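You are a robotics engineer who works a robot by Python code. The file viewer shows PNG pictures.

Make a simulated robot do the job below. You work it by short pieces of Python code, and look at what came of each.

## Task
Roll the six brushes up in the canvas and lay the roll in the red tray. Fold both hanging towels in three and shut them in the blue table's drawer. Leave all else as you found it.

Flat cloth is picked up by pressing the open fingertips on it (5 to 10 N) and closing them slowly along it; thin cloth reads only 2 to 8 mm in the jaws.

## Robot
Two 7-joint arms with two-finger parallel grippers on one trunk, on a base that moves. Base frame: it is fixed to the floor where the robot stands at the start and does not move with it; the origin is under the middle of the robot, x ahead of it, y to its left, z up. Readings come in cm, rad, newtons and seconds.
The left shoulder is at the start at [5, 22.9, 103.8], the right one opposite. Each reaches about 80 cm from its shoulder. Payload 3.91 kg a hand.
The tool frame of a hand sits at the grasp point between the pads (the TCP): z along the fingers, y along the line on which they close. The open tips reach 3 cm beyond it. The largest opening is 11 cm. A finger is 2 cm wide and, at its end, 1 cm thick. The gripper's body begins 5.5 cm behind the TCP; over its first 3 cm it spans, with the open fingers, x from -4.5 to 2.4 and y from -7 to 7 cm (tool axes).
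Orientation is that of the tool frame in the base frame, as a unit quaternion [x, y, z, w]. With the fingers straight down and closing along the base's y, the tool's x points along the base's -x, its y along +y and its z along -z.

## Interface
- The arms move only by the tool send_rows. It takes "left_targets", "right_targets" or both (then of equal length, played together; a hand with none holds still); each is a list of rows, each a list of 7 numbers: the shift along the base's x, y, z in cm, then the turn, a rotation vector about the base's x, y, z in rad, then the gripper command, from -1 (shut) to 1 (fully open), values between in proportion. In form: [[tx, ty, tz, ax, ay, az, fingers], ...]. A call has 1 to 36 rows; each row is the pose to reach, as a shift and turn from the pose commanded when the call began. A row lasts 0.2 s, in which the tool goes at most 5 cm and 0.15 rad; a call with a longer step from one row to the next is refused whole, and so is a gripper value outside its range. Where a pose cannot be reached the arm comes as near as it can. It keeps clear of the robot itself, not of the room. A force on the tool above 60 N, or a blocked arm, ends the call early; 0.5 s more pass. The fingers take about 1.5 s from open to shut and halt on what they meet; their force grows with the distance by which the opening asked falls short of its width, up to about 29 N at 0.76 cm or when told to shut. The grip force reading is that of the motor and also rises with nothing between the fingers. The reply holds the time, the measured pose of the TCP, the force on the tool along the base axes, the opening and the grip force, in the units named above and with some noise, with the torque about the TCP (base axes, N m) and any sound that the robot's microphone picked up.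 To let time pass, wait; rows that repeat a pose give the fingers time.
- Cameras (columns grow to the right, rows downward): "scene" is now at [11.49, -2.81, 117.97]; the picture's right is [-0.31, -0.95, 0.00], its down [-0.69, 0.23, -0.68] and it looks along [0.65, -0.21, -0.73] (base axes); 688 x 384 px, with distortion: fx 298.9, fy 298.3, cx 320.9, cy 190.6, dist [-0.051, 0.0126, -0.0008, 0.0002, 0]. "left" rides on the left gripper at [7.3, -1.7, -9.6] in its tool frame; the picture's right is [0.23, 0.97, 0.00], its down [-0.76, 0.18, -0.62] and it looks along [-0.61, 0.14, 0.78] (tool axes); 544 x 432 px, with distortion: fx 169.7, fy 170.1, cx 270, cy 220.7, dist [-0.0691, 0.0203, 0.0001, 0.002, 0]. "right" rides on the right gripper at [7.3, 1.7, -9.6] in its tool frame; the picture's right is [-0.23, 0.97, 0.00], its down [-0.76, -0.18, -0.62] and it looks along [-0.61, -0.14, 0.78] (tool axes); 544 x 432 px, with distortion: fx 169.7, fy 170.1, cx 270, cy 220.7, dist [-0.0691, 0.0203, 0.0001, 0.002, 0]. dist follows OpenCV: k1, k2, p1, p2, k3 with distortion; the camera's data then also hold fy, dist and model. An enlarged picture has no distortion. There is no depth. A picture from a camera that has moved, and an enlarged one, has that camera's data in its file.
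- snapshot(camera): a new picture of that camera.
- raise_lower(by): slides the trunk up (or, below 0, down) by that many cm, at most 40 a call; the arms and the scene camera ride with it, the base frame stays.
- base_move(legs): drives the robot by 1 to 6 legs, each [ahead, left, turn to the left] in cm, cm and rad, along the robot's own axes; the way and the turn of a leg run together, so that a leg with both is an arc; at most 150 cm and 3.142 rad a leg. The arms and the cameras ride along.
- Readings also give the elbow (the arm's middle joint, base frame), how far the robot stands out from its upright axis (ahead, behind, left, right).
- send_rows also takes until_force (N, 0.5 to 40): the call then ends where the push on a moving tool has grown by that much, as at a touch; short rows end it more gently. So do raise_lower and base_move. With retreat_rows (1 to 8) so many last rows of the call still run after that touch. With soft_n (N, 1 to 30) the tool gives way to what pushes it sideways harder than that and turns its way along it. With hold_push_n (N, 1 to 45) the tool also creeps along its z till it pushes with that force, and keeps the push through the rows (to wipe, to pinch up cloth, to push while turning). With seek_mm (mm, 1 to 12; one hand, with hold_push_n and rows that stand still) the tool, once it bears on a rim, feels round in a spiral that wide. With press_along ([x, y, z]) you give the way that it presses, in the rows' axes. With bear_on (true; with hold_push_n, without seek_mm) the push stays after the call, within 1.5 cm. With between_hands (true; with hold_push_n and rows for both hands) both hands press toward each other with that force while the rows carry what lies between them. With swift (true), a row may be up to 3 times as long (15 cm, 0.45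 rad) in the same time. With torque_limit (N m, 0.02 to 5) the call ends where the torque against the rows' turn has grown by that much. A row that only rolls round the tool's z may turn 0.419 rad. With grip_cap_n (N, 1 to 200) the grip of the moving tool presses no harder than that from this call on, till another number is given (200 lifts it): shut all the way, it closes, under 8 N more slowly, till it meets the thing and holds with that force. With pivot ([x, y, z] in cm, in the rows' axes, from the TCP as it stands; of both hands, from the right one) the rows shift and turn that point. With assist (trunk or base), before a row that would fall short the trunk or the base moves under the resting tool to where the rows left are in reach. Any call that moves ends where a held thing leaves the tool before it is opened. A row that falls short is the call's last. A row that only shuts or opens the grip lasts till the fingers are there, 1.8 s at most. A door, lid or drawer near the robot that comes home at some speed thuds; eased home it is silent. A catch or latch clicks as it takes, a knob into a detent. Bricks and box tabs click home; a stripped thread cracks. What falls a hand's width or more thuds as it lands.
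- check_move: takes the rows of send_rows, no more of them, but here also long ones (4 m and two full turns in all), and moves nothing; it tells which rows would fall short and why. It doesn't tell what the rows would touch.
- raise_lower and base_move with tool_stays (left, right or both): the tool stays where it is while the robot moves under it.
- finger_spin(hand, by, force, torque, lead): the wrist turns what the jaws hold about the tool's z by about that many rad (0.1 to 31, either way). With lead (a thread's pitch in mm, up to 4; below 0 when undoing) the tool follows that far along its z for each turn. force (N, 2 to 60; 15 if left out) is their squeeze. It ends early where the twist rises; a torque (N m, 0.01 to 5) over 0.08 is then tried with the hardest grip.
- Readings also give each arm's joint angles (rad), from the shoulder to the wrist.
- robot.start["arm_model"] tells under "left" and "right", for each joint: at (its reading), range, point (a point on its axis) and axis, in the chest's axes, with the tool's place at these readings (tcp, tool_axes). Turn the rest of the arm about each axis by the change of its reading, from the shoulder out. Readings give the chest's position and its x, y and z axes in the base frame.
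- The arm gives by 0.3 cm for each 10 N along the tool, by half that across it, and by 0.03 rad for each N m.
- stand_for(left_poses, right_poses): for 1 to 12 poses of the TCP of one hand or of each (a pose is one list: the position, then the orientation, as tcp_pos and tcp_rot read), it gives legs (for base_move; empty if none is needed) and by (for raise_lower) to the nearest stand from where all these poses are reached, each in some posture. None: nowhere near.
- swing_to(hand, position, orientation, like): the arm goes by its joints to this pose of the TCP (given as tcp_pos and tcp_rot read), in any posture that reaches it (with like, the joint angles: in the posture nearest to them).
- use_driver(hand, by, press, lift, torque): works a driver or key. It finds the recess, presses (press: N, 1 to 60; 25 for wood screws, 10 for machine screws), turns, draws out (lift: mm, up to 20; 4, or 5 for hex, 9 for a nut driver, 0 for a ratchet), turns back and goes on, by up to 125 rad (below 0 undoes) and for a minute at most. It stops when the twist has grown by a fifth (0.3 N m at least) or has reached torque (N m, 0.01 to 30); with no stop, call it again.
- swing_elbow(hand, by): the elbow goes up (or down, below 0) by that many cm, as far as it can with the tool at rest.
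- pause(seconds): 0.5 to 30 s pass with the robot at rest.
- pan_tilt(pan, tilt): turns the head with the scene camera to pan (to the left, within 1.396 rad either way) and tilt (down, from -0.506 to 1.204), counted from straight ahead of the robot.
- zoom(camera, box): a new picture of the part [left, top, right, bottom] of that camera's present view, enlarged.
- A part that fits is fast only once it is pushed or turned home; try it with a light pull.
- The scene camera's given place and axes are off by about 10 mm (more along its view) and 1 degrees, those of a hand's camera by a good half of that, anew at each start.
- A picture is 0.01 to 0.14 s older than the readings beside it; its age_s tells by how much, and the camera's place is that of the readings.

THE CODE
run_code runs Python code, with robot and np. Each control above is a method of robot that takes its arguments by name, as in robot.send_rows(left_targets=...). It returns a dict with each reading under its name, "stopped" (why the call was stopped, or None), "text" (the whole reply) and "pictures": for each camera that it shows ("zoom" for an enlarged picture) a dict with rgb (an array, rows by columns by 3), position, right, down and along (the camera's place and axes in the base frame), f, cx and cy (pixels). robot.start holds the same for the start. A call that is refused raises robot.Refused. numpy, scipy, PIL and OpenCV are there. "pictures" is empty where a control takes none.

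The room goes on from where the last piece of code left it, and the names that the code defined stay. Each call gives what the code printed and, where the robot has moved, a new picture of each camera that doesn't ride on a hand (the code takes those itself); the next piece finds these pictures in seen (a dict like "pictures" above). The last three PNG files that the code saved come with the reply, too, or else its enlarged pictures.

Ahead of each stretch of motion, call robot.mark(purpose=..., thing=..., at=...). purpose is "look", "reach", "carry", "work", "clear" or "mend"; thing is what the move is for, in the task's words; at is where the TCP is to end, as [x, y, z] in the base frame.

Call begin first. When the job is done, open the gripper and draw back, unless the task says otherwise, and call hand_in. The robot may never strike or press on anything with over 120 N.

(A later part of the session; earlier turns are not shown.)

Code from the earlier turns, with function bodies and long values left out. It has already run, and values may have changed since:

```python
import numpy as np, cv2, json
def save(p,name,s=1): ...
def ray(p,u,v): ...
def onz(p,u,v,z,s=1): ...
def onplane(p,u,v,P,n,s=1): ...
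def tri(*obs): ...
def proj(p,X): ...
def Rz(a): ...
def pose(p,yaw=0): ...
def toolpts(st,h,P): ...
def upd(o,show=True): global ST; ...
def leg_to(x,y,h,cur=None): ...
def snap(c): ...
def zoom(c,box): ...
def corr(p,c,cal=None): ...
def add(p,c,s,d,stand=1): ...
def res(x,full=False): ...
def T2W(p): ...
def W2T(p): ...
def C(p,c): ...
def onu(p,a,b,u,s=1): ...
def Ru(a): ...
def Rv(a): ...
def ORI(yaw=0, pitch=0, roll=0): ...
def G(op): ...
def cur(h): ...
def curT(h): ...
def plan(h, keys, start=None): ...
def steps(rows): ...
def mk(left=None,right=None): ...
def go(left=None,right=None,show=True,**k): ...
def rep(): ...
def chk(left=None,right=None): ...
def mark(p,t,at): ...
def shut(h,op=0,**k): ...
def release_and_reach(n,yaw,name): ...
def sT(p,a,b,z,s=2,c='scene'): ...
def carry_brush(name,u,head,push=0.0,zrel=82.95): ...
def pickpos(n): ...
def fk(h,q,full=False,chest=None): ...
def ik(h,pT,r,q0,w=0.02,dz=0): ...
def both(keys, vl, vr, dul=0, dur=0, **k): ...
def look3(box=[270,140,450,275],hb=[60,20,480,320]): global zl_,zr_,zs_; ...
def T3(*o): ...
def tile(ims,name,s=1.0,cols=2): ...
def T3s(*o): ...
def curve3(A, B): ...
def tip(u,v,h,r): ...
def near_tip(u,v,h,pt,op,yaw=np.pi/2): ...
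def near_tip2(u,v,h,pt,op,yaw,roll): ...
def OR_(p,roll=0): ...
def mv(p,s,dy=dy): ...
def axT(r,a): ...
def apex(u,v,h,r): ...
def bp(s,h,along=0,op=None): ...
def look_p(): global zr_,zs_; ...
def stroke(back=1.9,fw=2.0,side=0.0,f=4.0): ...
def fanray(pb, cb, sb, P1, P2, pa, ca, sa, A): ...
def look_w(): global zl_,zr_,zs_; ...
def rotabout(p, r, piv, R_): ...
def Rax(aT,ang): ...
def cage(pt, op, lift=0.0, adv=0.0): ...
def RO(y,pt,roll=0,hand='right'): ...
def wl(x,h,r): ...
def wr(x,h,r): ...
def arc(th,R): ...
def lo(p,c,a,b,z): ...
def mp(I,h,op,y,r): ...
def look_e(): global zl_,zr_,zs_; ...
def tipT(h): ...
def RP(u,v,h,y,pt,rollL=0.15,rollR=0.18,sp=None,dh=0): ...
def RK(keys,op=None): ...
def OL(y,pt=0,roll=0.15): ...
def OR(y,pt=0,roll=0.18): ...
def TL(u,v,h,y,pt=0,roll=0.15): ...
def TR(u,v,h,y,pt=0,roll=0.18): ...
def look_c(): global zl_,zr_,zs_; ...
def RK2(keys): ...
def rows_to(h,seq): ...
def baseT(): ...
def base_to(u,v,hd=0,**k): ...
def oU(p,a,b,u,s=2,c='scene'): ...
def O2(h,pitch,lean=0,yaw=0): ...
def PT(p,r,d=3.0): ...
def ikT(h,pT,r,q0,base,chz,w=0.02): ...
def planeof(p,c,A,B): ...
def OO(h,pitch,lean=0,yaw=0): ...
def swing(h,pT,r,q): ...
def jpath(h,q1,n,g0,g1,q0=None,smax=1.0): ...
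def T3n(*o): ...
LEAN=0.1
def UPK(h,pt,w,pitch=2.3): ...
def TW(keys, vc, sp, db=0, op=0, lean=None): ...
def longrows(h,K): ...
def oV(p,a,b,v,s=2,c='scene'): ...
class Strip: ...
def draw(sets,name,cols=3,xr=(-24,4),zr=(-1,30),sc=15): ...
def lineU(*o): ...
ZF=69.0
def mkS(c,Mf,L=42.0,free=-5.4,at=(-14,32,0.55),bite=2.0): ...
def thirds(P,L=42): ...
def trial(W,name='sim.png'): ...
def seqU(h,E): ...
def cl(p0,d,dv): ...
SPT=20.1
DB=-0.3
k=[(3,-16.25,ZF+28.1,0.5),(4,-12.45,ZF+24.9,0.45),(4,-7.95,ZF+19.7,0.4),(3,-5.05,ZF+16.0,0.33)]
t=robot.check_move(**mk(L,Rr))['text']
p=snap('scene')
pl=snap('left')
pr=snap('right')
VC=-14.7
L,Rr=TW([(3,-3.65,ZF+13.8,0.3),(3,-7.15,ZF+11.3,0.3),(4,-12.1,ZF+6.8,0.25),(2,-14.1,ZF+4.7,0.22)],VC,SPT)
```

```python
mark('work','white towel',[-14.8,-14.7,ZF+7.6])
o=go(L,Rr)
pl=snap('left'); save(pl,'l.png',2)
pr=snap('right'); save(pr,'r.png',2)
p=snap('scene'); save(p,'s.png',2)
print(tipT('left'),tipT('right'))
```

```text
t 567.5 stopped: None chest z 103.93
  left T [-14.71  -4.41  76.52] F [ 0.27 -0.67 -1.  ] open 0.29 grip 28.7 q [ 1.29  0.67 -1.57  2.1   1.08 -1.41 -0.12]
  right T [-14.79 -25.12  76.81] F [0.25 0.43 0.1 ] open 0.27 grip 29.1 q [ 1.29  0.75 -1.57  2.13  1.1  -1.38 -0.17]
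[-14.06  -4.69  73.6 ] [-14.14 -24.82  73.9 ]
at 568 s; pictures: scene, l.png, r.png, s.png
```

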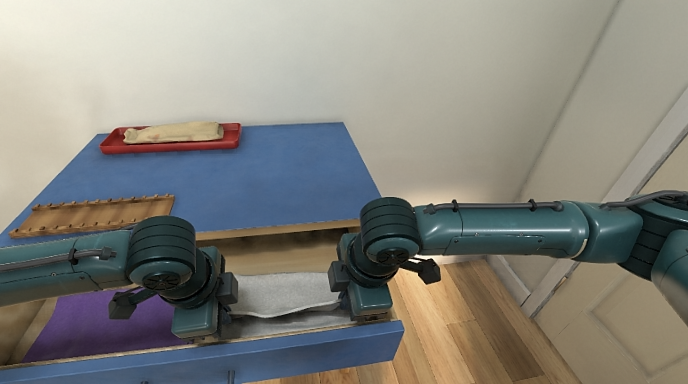

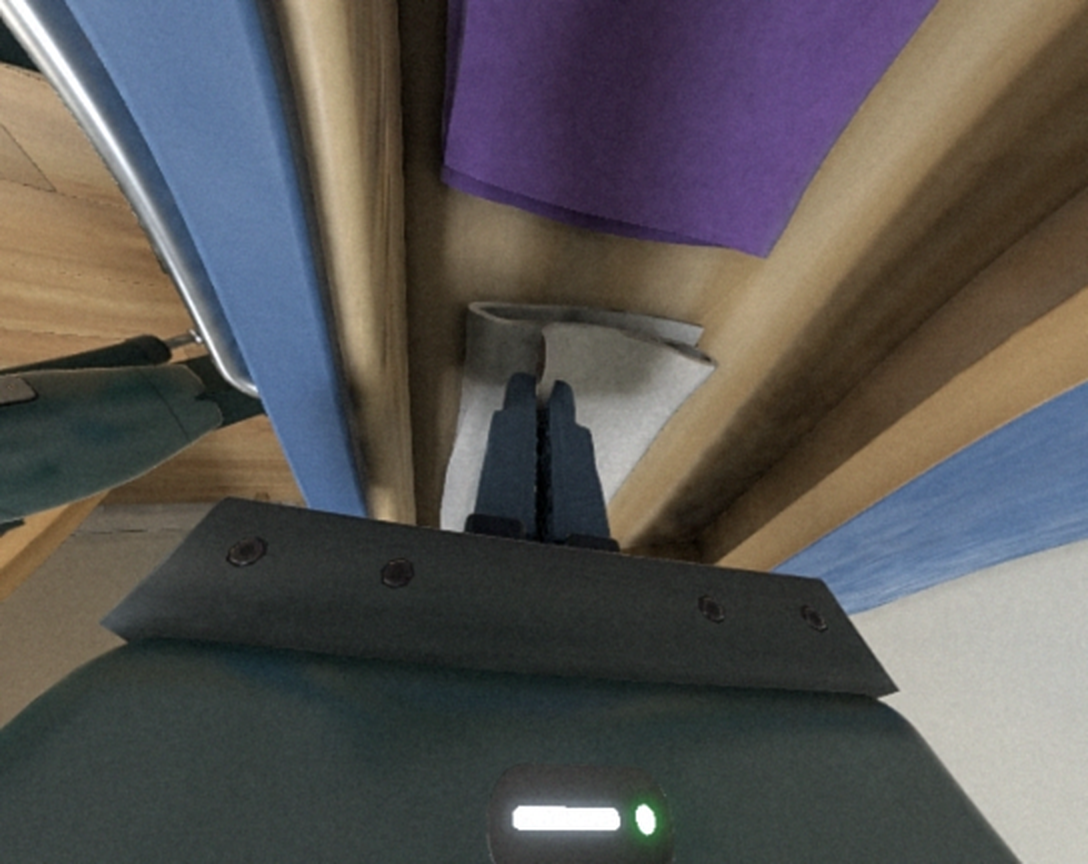

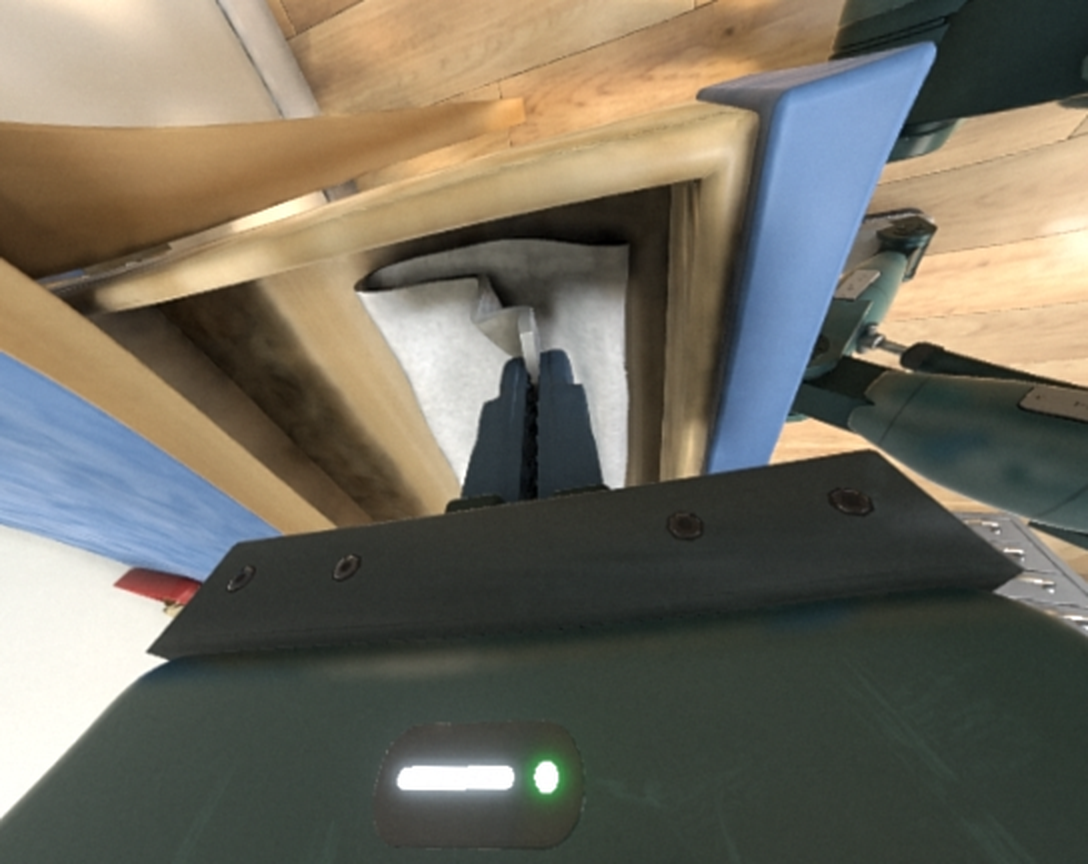

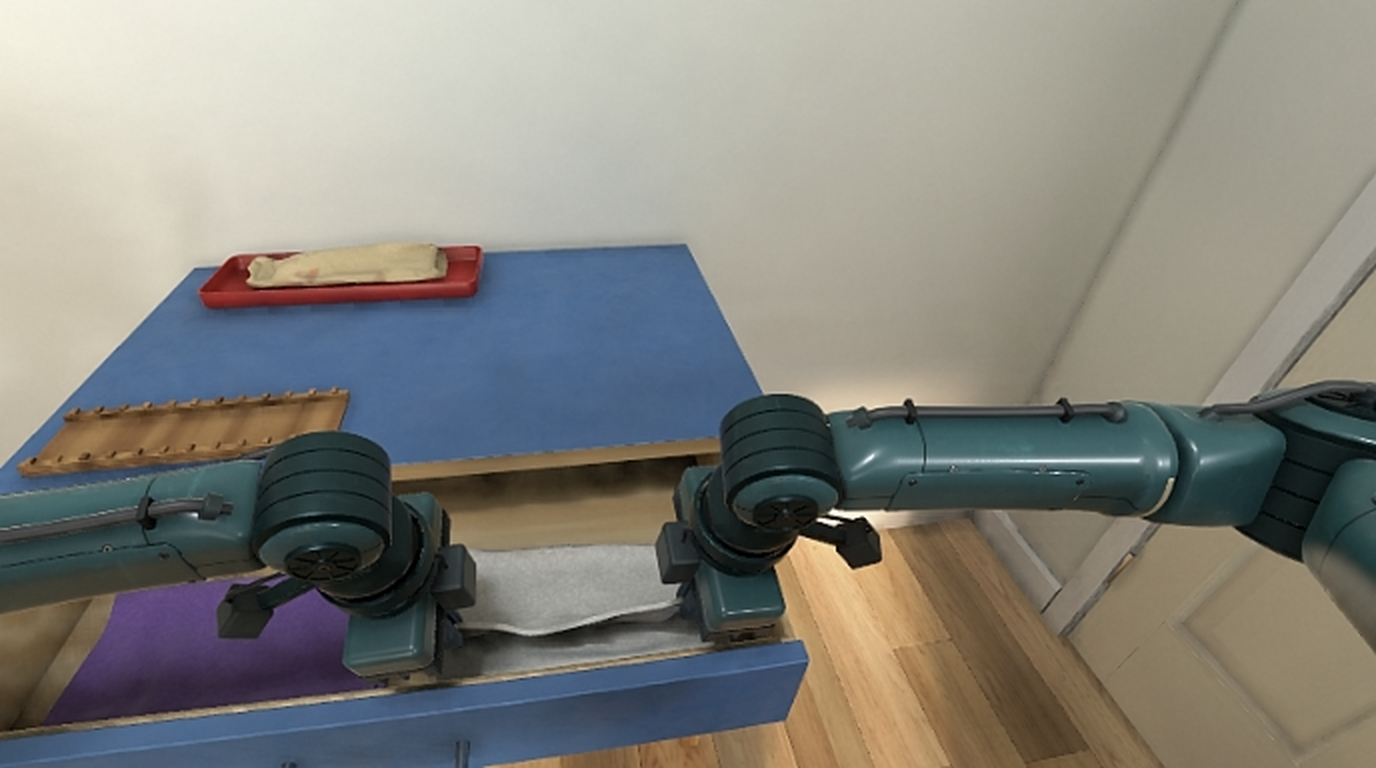

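```python
print('far fold L',sT(pl,716,366,ZF+1.2,c='left').round(1),' R',sT(pr,357,291,ZF+1.2,c='right').round(1))
print('near fold L',sT(pl,469,304,ZF+0.8,c='left').round(1),' R',sT(pr,628,245,ZF+0.8,c='right').round(1))
print('free corner L',sT(pl,702,327,ZF+0.2,c='left').round(1))
zl_=zoom('left',[215,125,375,255]); save(zl_,'zl.png',1)
zr_=zoom('right',[165,100,335,235]); save(zr_,'zr.png',1)
zs_=zoom('scene',[200,250,380,350]); save(zs_,'zs.png',1)
```

```text
far fold L [-2.7 -4.5 70.2]  R [ -5.  -28.   70.2]
near fold L [-16.7  -3.1  69.8]  R [-17.8 -27.8  69.8]
free corner L [-4.2 -2.8 69.2]
at 568 s; pictures: zl.png, zr.png, zs.png
```

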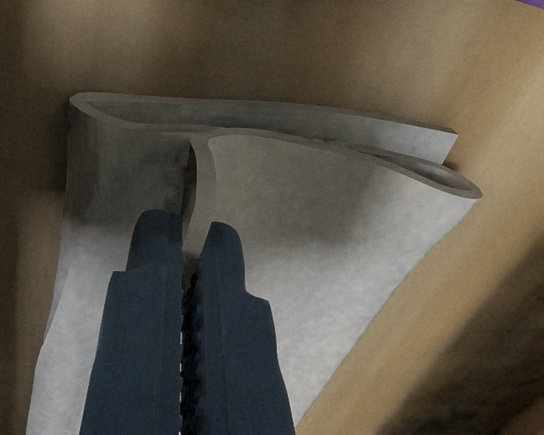

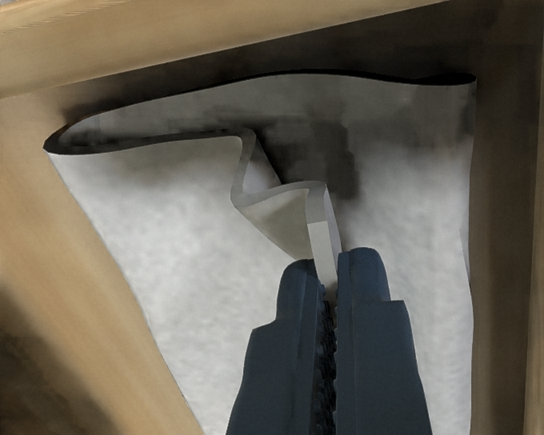

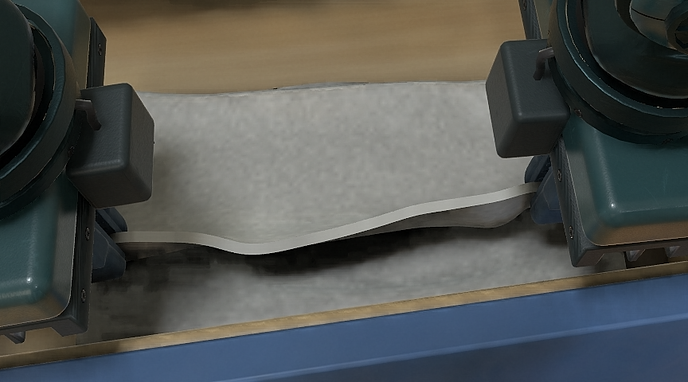

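```python
p0,r0=cur('right')
def ontool(p,c,a,b,x=1.0,s=2):
    q=C(p,c);A=onz(q,a,b,60,s);o_=np.array(q['position'],float)
    P0,R0=cur(c)
    ot=R0.inv().apply(o_-P0);dt=R0.inv().apply(A-o_)
    return (ot+dt*(x-ot[0])/dt[0]).round(2)
for a,b in[(565,351),(575,383),(583,384),(604,486),(608,490),(505,361),(497,398),(483,403),(460,497),(538,353),(537,497),(523,497)]:
    print((a,b),ontool(pr,'right',a,b))
for a,b in[(706,178),(670,186),(700,470),(662,478)]:
    print((a,b),oU(pr,a,b,-19.4,c='right').round(1))
for a,b in[(752,115),(730,300),(712,470),(778,97),(735,400)]:
    print((a,b),sT(pr,a,b,77,c='right').round(1),sT(pr,a,b,76,c='right').round(1))
```

```text
(565, 351) [1.  1.3 2.4]
(575, 383) [1.   1.44 0.04]
(583, 384) [ 1.    1.67 -0.1 ]
(604, 486) [ 1.    1.65 -4.21]
(608, 490) [ 1.    1.72 -4.33]
(505, 361) [ 1.   -0.93  2.63]
(497, 398) [ 1.   -0.99  0.07]
(483, 403) [ 1.   -1.43 -0.06]
(460, 497) [ 1.   -1.47 -3.88]
(538, 353) [1.   0.32 2.71]
(537, 497) [ 1.    0.28 -4.22]
(523, 497) [ 1.   -0.02 -4.16]
(706, 178) [-19.4 -30.6  75.9]
(670, 186) [-19.4 -29.2  68.1]
(700, 470) [-19.4 -25.2  79. ]
(662, 478) [-19.4 -13.5  70.1]
(752, 115) [-19.8 -31.5  77. ] [-20.  -31.4  76. ]
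(730, 300) [-19.9 -28.5  77. ] [-20.2 -28.   76. ]
(712, 470) [-20.3 -22.8  77. ] [-20.6 -21.6  76. ]
(778, 97) [-20.1 -31.6  77. ] [-20.4 -31.5  76. ]
(735, 400) [-20.5 -25.7  77. ] [-20.8 -24.9  76. ]
at 568 s; pictures: none, as the robot has not moved
```

```python
def TW2(kl,kr,vc,sp):
    return TW(kl,vc,sp)[0],TW(kr,vc,sp)[1]
L,Rr=TW2([(2,-15.1,ZF+3.9,0.19),(2,-15.4,ZF+3.1,0.17)],[(2,-16.2,ZF+4.2,0.15),(2,-16.5,ZF+3.0,0.1)],VC,SPT+0.4)
t=robot.check_move(**mk(L,Rr))['text'];print(t[:300])
if t.startswith('every'):
    mark('work','white towel',[-16.8,-25.2,ZF+6])
    o=go(L,Rr)
    print(tipT('left'),tipT('right'))
    pl=snap('left'); pr=snap('right')
    zl_=zoom('left',[215,125,375,255]); save(zl_,'zl.png',1)
    zr_=zoom('right',[165,100,335,235]); save(zr_,'zr.png',1)
    zs_=zoom('scene',[200,250,380,350]); save(zs_,'zs.png',1)
```

```text
every row is in reach
t 568.7 stopped: None chest z 103.77
  left T [-15.85  -4.16  74.89] F [ 0.51 -0.95 -0.8 ] open 0.29 grip 29.1 q [ 1.26  0.68 -1.59  2.1   1.1  -1.39 -0.13]
  right T [-16.86 -25.22  75.11] F [0.35 0.44 0.  ] open 0.27 grip 29.1 q [ 1.28  0.74 -1.59  2.11  1.19 -1.38 -0.18]
[-15.34  -4.46  71.95] [-16.56 -24.94  72.14]
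at 569 s; pictures: scene, zl.png, zr.png, zs.png
```

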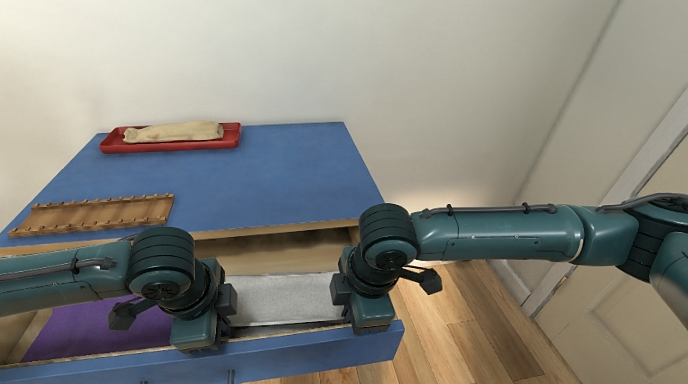

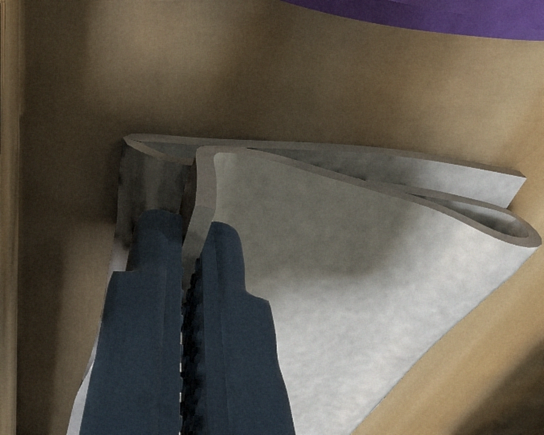

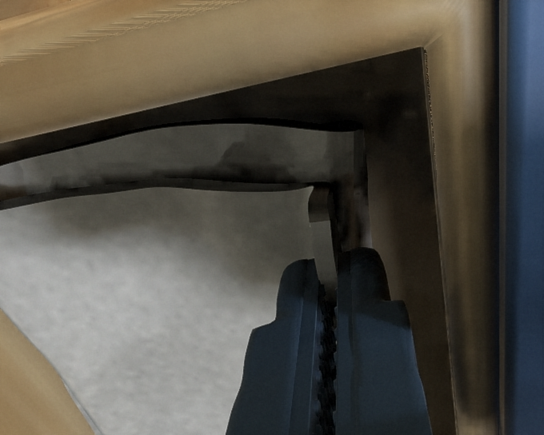

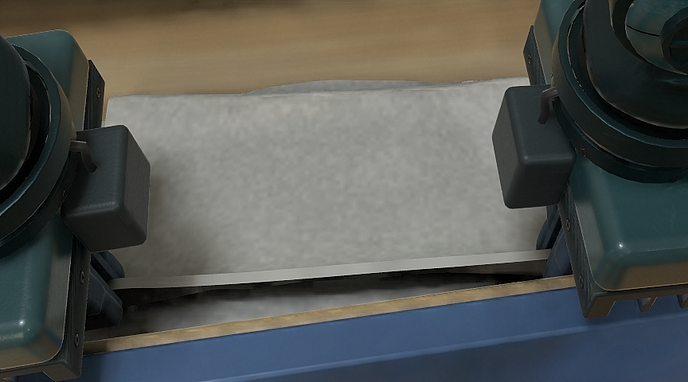

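```python
L,Rr=TW2([(1,-15.3,ZF+3.1,0.17,1.5),(2,-15.1,ZF+3.3,0.17,1.5),(3,-15.2,ZF+7.5,0.2,1.6),(3,-15.0,ZF+14,0.3,2.0)],
         [(1,-16.3,ZF+3.0,0.1,1.5),(2,-16.0,ZF+3.3,0.1,1.5),(3,-15.9,ZF+7.5,0.15,1.6),(3,-15.4,ZF+14,0.3,2.0)],VC,SPT+0.4)
t=robot.check_move(**mk(L,Rr))['text'];print(t[:300])
if t.startswith('every'):
    mark('clear','white towel',[-16.2,-25.2,ZF+16.9])
    o=go(L,Rr)
    print(tipT('left'),tipT('right'))
    pl=snap('left'); save(pl,'l.png',2)
    pr=snap('right'); save(pr,'r.png',2)
    p=snap('scene'); save(p,'s.png',2)
```

```text
every row is in reach
t 571.1 stopped: None chest z 103.94
  left T [-15.88  -4.13  85.72] F [ 0.15 -0.49 -0.9 ] open 2.08 grip 0.0 q [ 1.45  0.69 -1.45  2.24  1.24 -1.55 -0.05]
  right T [-16.34 -25.3   86.02] F [-0.15  0.49 -0.1 ] open 2.07 grip 0.1 q [ 1.46  0.78 -1.45  2.29  1.25 -1.53 -0.08]
[-15.02  -4.43  82.86] [-15.46 -25.    83.17]
at 571 s; pictures: scene, l.png, r.png, s.png
```

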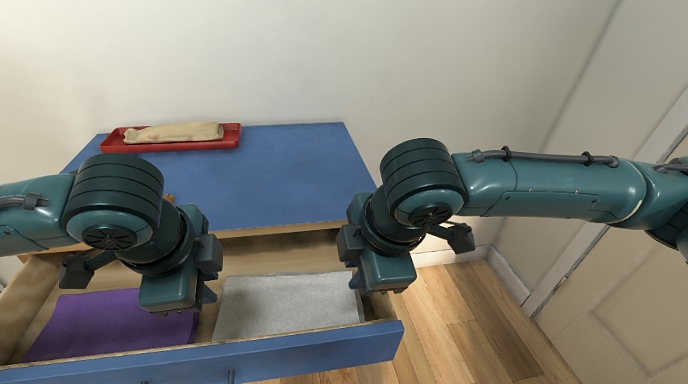

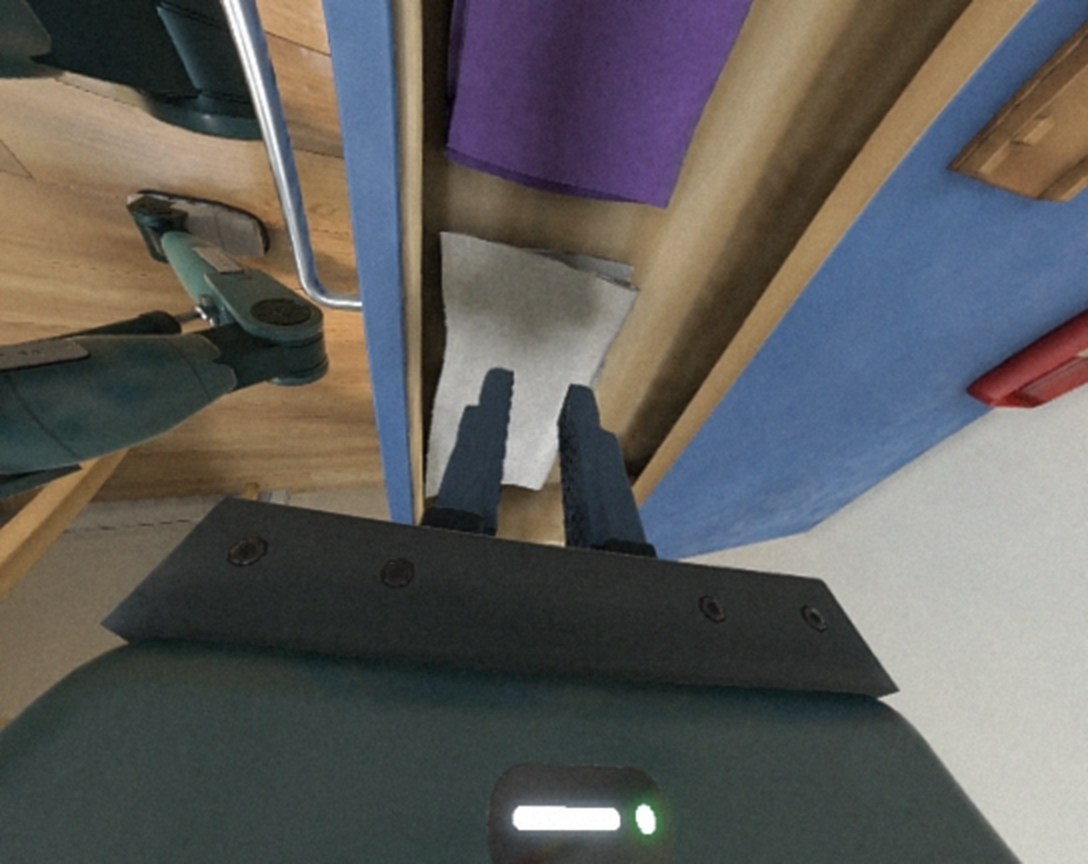

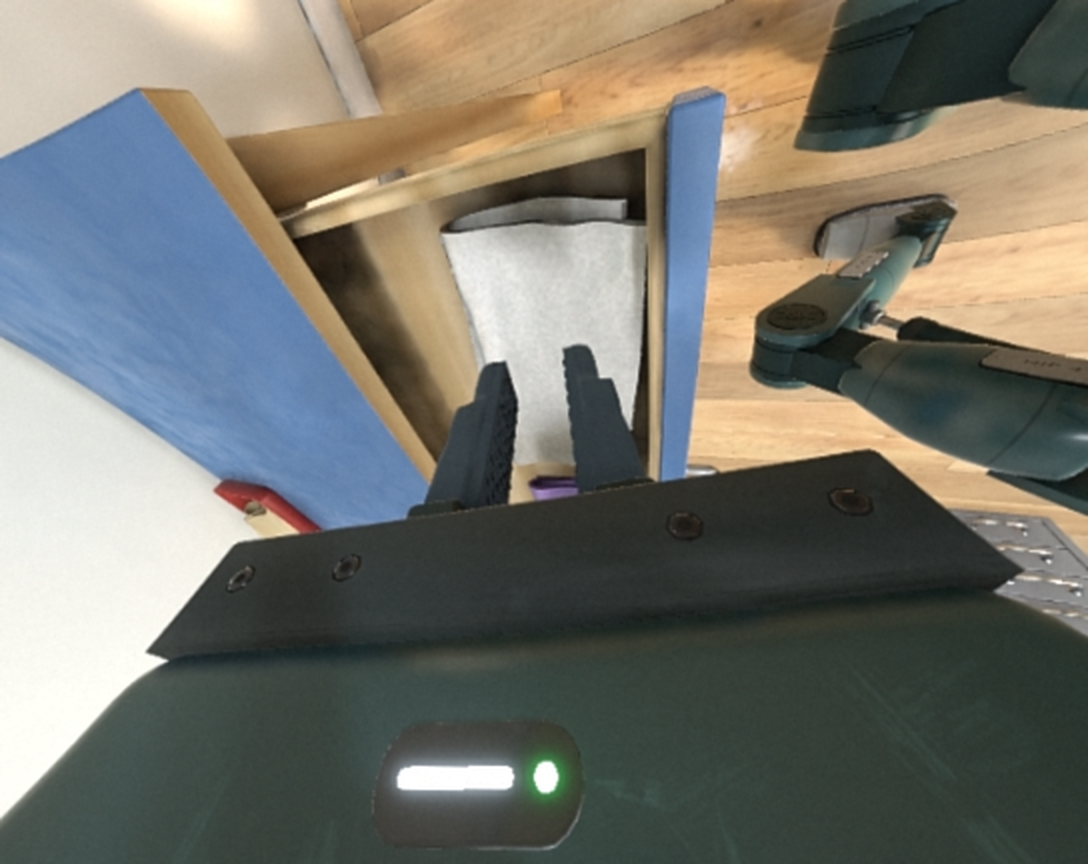

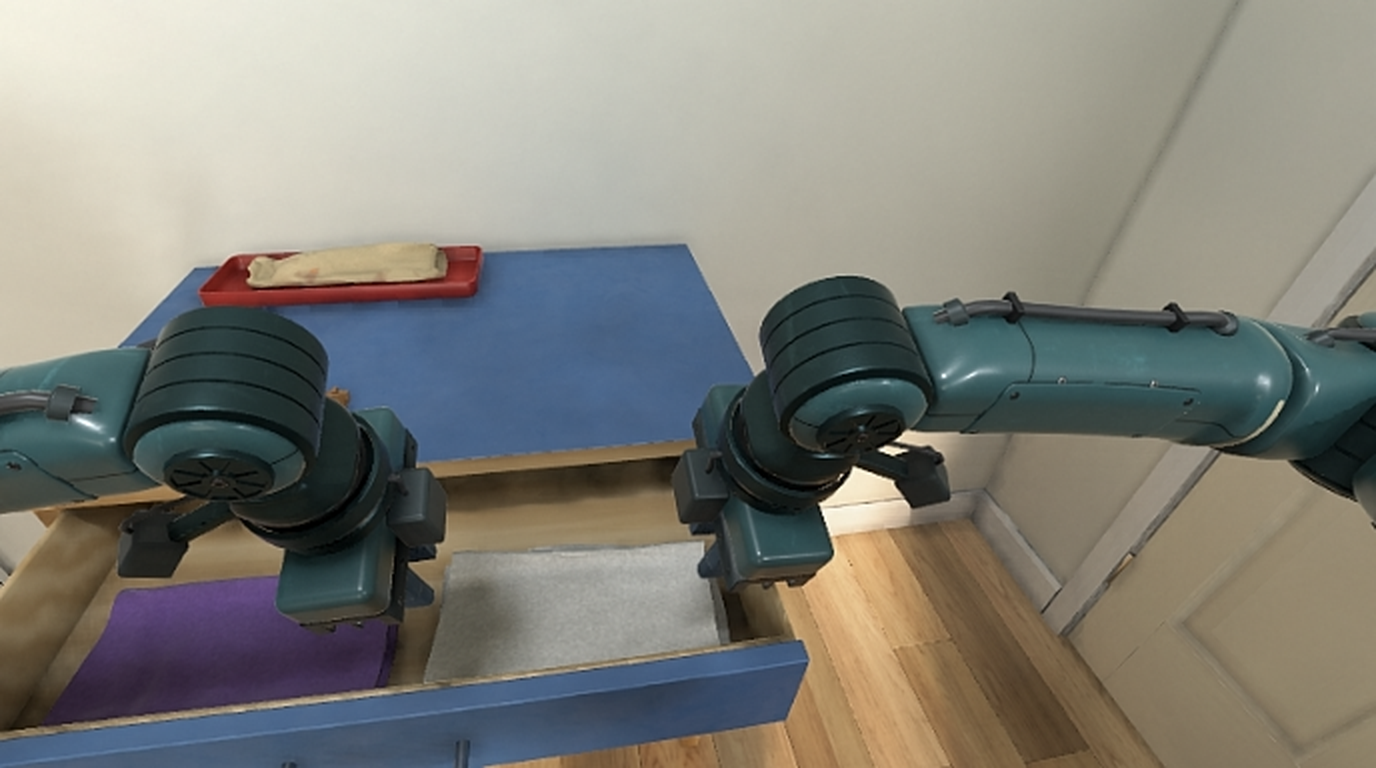

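```python
print('hem L',sT(pl,441,232,ZF+1.2,c='left').round(1),' R',sT(pr,645,223,ZF+1.2,c='right').round(1))
print('far fold L',sT(pl,638,290,ZF+1.0,c='left').round(1),' R',sT(pr,441,234,ZF+1.2,c='right').round(1))
print('near fold R',sT(pr,627,199,ZF+0.8,c='right').round(1))
print('free corner L',sT(pl,633,267,ZF+0.2,c='left').round(1))
zl_=zoom('left',[195,55,355,185]); save(zl_,'zl.png',2)
zr_=zoom('right',[205,70,345,182]); save(zr_,'zr.png',2)
zs_=zoom('scene',[10,230,390,384]); save(zs_,'zs.png',2)
```

```text
hem L [-18.2  -2.4  70.2]  R [-18.9 -26.4  70.2]
far fold L [-3.4 -4.2 70. ]  R [ -5.4 -28.   70.2]
near fold R [-17.9 -27.7  69.8]
free corner L [-4.1 -2.8 69.2]
at 571 s; pictures: zl.png, zr.png, zs.png
```

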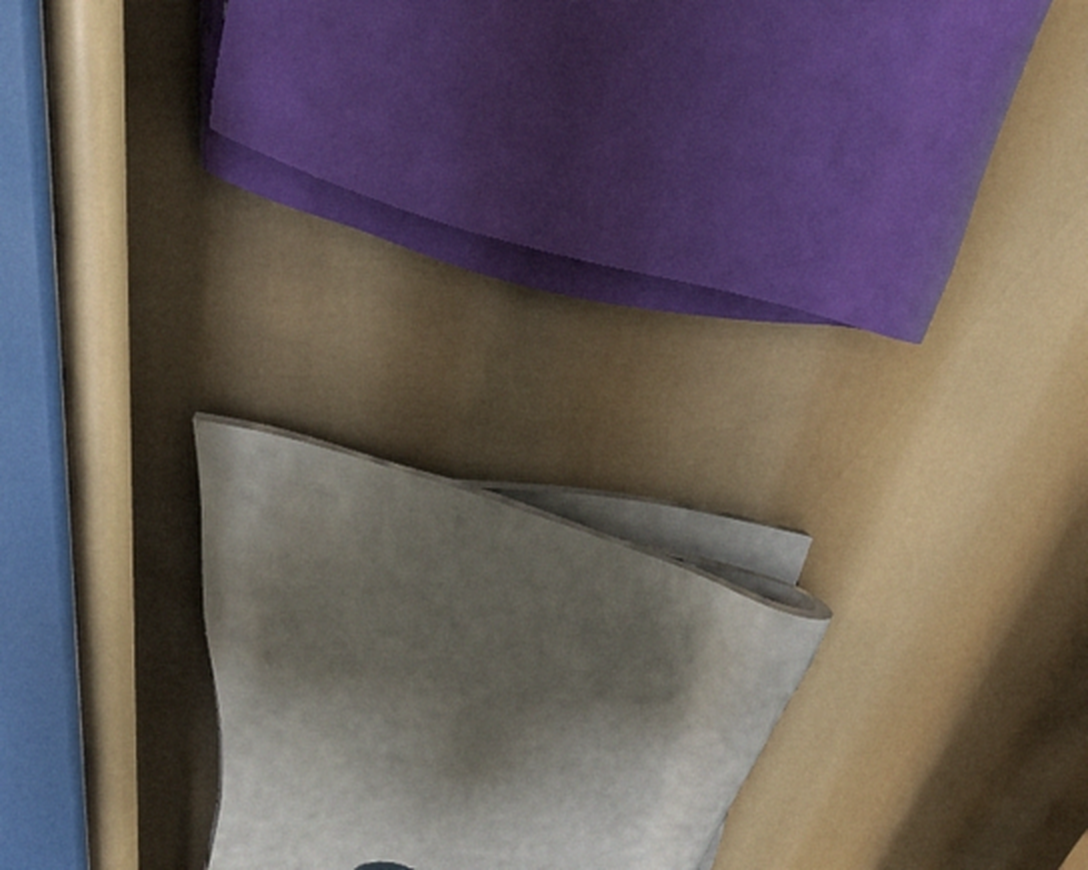

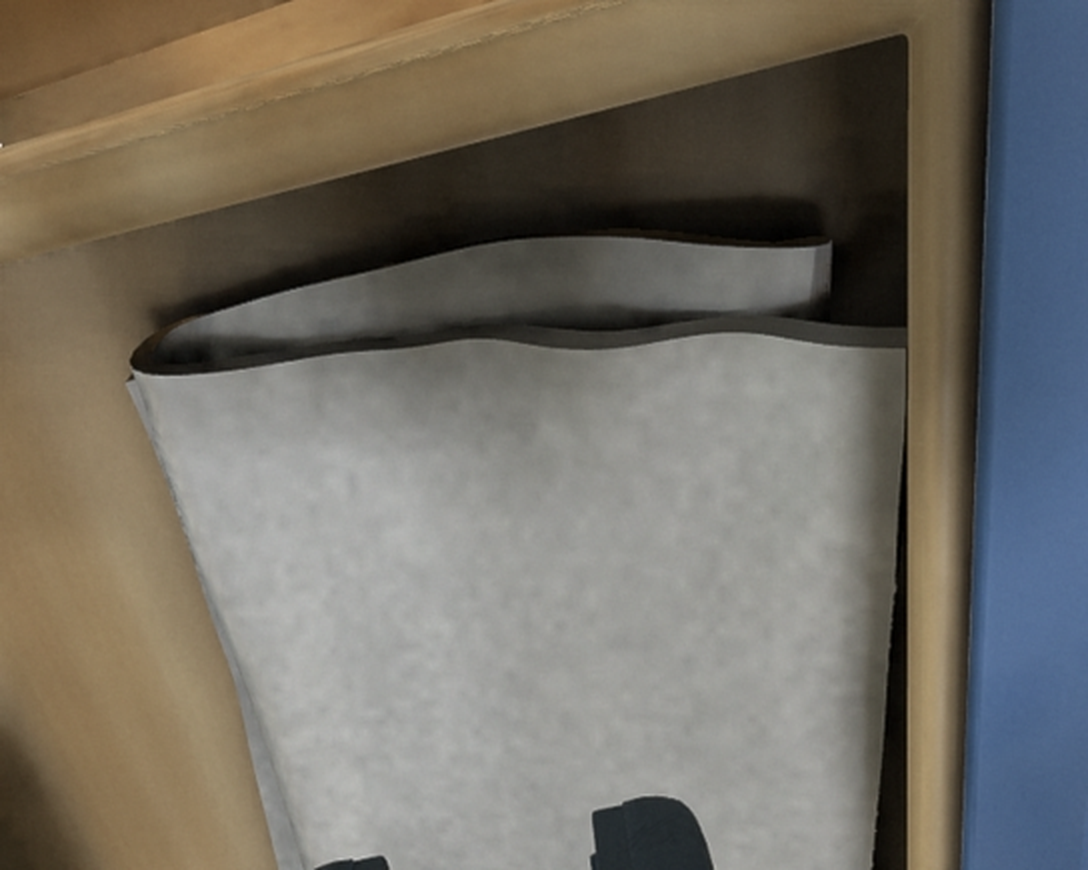

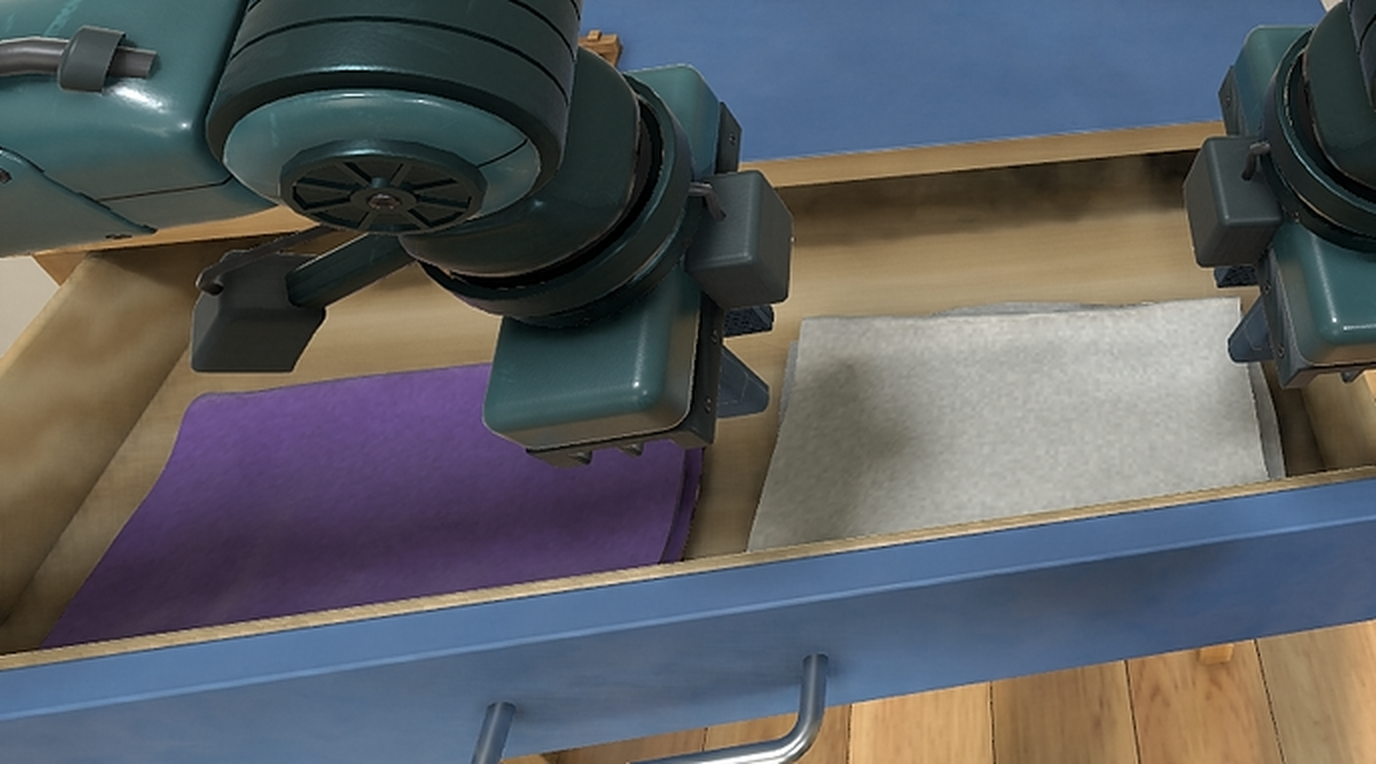

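```python
print('post',T3n((pl,'left',358,303),(zs_,'scene',815,662)))
for a,b in[(232,10),(270,130),(300,250)]: print(sT(pl,a,b,71.7,c='left').round(1))
print(sT(zs_,700,760,71.7).round(1))
for a,b in[(325,10),(362,300),(390,520)]: print('front top edge',sT(pl,a,b,77,c='left').round(1))
def pushpose(ub,pt,lean,v=-1.0,zb=71.7,d=1.6,gap=0.0):
    r=OO('left',pt,lean);n=np.array([np.cos(pt),0,np.sin(pt)]);a=np.array([np.sin(pt),0,-np.cos(pt)])
    tip=np.array([ub-gap,v,zb])-1.65*n+d*a
    return PT(tip,r),r
for pt0 in(0.35,0.5,0.65):
  for lean in(0.1,0.25):
    P1,r1=pushpose(-25.1,pt0,lean,gap=1.5)
    P2,r2=pushpose(-13,(pt0+0.8)/2,lean);P3,r3=pushpose(-0.6,0.8,lean)
    Pm=np.array([P1[0]+0.8,-2,83.5])
    Lk=[(4,Pm,OO('left',(0.3+pt0)/2,lean),0),(4,P1,r1,0),(6,P2,r2,0),(6,P3,r3,0)]
    print(pt0,lean,P1.round(1),robot.check_move(**mk(Lk,None))['text'][:250])
```

```text
post (array([-22.65,  -6.08,  73.02]), [0.17, 0.17])
[-25.7   3.9  71.7]
[-25.6   0.9  71.7]
[-25.5  -3.9  71.7]
[-24.9  -1.9  71.7]
front top edge [-21.9   4.5  77. ]
front top edge [-22.   -3.9  77. ]
front top edge [-22.1 -22.3  77. ]
0.35 0.1 [-28.6  -0.7  72.4] left hand would fall short: row 3, 4, 5, 6, 7, 8, 9, 10 (row 3: joint 4 at its end (1 is at the shoulder); short by 2.6 cm and 0.0 rad; another posture of the arm reaches the last pose; with assist the robot looks for a place from which the rows are 
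0.35 0.25 [-28.6  -0.3  72.4] left hand would fall short: row 3, 4, 5, 6, 7, 8, 9, 10, 11 (row 3: joint 4 at its end (1 is at the shoulder); short by 3.2 cm and 0.035 rad; another posture of the arm reaches the last pose; with assist the robot looks for a place from which the row
0.5 0.1 [-28.7  -0.7  72.1] left hand would fall short: row 3, 4, 5, 6, 7, 8, 9, 10, 11 (row 3: joint 4 at its end (1 is at the shoulder); short by 3.3 cm and 0.017 rad; another posture of the arm reaches the last pose; with assist the robot looks for a place from which the row
0.5 0.25 [-28.7  -0.3  72.1] left hand would fall short: row 3, 4, 5, 6, 7, 8, 9, 10, 11 (row 3: joint 4 at its end (1 is at the shoulder); short by 3.9 cm and 0.035 rad; another posture of the arm reaches the last pose; with assist the robot looks for a place from which the row
0.65 0.1 [-28.8  -0.7  71.8] left hand would fall short: row 3, 4, 5, 6, 7, 8, 9, 10, 11, 12 (row 3: joint 4 at its end (1 is at the shoulder); short by 4.0 cm and 0.035 rad; another posture of the arm reaches the last pose; with assist the robot looks for a place from which the
0.65 0.25 [-28.7  -0.3  71.7] left hand would fall short: row 3, 4, 5, 6, 7, 8, 9, 10, 11, 12 (row 3: joint 4 at its end (1 is at the shoulder); short by 4.4 cm and 0.07 rad; another posture of the arm reaches the last pose; with assist the robot looks for a place from which the
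at 571 s; pictures: scene
```

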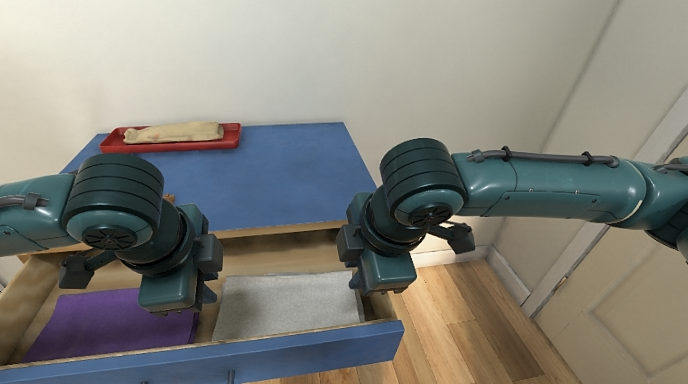

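```python
def facepose(uf,pt,v=-10.5,z=70.8,lean=0.1):
    r=OO('left',pt,lean)
    return PT([uf-1.15*np.cos(pt),v,z],r),r
def clear_table(P,r):
    # least distance from hand boxes to the table top slab (u>=0, z 77.5..79.5)
    pts=[]
    for x in(-4.5,2.4):
        for y in np.linspace(-7,7,29):
            for z in(-5.5,-7,-8.5): pts.append([x,y,z])
    for x in(-1,1):
        for y in(-1.65,1.65):
            for z in np.linspace(-5.5,3,18): pts.append([x,y,z])
    Q=np.array([np.array(P)+axT(r,q) for q in pts])
    du=np.maximum(0-Q[:,0],0);dz=np.maximum(np.maximum(77.5-Q[:,2],Q[:,2]-79.5),0)
    return np.hypot(du,dz).min().round(1)
for uf,pt in[(-14,0.4),(-6,0.75),(-2,0.9),(0.5,0.95),(2.3,0.95),(3,0.95)]:
    print(uf,pt,clear_table(*facepose(uf,pt)))
for v in(-10.5,-12):
  for pt0 in(0.1,0.2):
    r0_=OO('left',pt0,0.1)
    Lk=[(3,PT([-22.5,v+2.0,81.5],r0_),r0_,0.8),(2,PT([-24.9,v,77.5],r0_),r0_,0),(3,*facepose(-23,pt0,v),0)]
    Lk+=[(4,*facepose(-16,0.4,v),0),(4,*facepose(-6,0.78,v),0),(4,*facepose(-0.5,0.95,v),0),(2,*facepose(3,0.95,v),0)]
    rr=OO('right',0.35,0.15)
    Rk=[(8,[-14,-37,90],rr,5),(14,None,None,None)]
    print(v,pt0,robot.check_move(**mk(Lk,Rk))['text'][:350])
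```

```text
-14 0.4 11.9
-6 0.75 7.6
-2 0.9 5.2
0.5 0.95 3.3
2.3 0.95 1.8
3 0.95 1.3
-10.5 0.1 every row is in reach
-10.5 0.2 every row is in reach
-12 0.1 every row is in reach
-12 0.2 every row is in reach
at 571 s; pictures: scene
```

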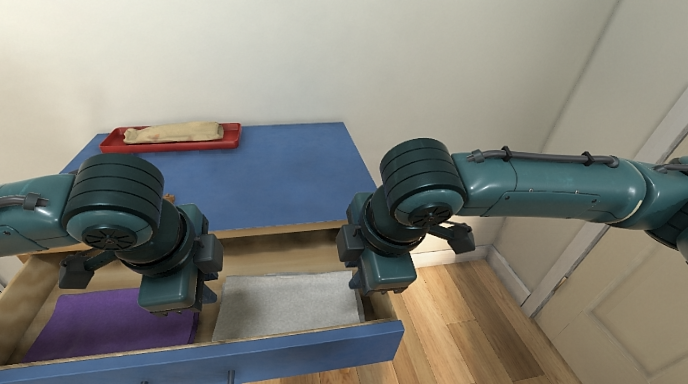

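```python
v=-10.5;pt0=0.2;zp=70.7
print([clear_table(*facepose(u_,1.03,v,zp)) for u_ in(-0.7,2.3,3.0)])
r0_=OO('left',pt0,0.1)
Lk=[(3,PT([-22.5,v+2.0,81.5],r0_),r0_,0.8),(2,PT([-24.9,v,77.5],r0_),r0_,0),(3,*facepose(-22.8,pt0,v,zp),0)]
Lp=[(4,*facepose(-16,0.45,v,zp),0),(4,*facepose(-6.5,0.85,v,zp),0),(4,*facepose(-0.8,1.03,v,zp),0)]
rr=OO('right',0.35,0.15)
Rk=[(8,[-14,-38,91],rr,11)]
t=robot.check_move(**mk(Lk+Lp+[(2,*facepose(3,1.03,v,zp),0)],Rk+[(14,None,None,None)]))['text'];print(t[:300])
if t.startswith('every'):
    mark('reach','drawer',Lk[-1][1])
    o=go(Lk,Rk)
    pl=snap('left'); save(pl,'l0.png',2)
    if o['stopped'] is None:
        mark('work','drawer',Lp[-1][1])
        o=go(Lp,None)
        print(o['text'][:900])
        pl=snap('left'); save(pl,'l.png',2)
        p=snap('scene'); save(p,'s.png',2)
```

```text
[np.float64(4.8), np.float64(2.2), np.float64(1.6)]
every row is in reach
t 573.2 stopped: None chest z 103.84
  left T [-24.49 -10.25  73.6 ] F [ 0.25 -0.48 -0.7 ] open 0.0 grip 21.9 q [ 1.23  0.45 -1.72  2.25  0.92 -1.49  0.26]
  right T [-14.   -38.02  91.04] F [ 0.05  0.51 -0.1 ] open 11.0 grip 0.0 q [ 1.52  1.24 -1.33  2.26  1.47 -1.41 -0.57]
t 576.0 stopped: None chest z 103.84
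  left T [ -4.03 -10.2   72.23] F [-3.19 -0.25 -5.2 ] open 0.0 grip 22.3 q [ 1.24  0.39 -1.93  1.83  0.03 -1.29  0.33]
  right T [-13.99 -37.99  90.99] F [-0.14  0.39 -0.1 ] open 11.0 grip 0.0 q [ 1.52  1.24 -1.34  2.26  1.47 -1.41 -0.57]
time_s: 576.0
left_tcp_pos: [45.37, -27.33, 72.23]
left_tcp_rot: [0.666, 0.56, 0.295, 0.396]
left_ft_force: [-3.2, 0.1, -5.2]
left_ft_torque: [-0.07, -0.14, -0.02]
left_opening: 0.0
left_grasp_force: 22.3
left_joint angles: [1.236, 0.394, -1.932, 1.831, 0.026, -1.293, 0.325]
left_elbow: [30.92, 4.09, 93.52]
right_tcp_pos: [32.45, -53.87, 90.99]
right_tcp_rot: [-0.666, 0.721, -0.079, 0.172]
right_ft_force: [-0.1, 0.4, -0.1]
right_ft_torque: [-0.04, 0.0, -0.03]
right_opening: 11.0
right_grasp_force: 0.0
right_joint angles: [1.525, 1.241, -1.337, 2.264, 1.466, -1.414, -0.569]
right_elbow: [6.3, -78.39, 103.71]
left joints allow a turn about the tool's z of: [4.014, -3.84]
trunk travel left (down, up): [-25.9, 24.4]
robot x, y, heading: [-4.83, -25.21, -0.112]
stands out: [54.0, 30.0, 39.0, 58.0]
chest position: [-4.92, -25.29, 103.84]
chest axes: [[0.9941, -0.1086, -0.0001], [0.1086, 0.9941
at 576 s; pictures: scene, l0.png, l.png, s.png
```

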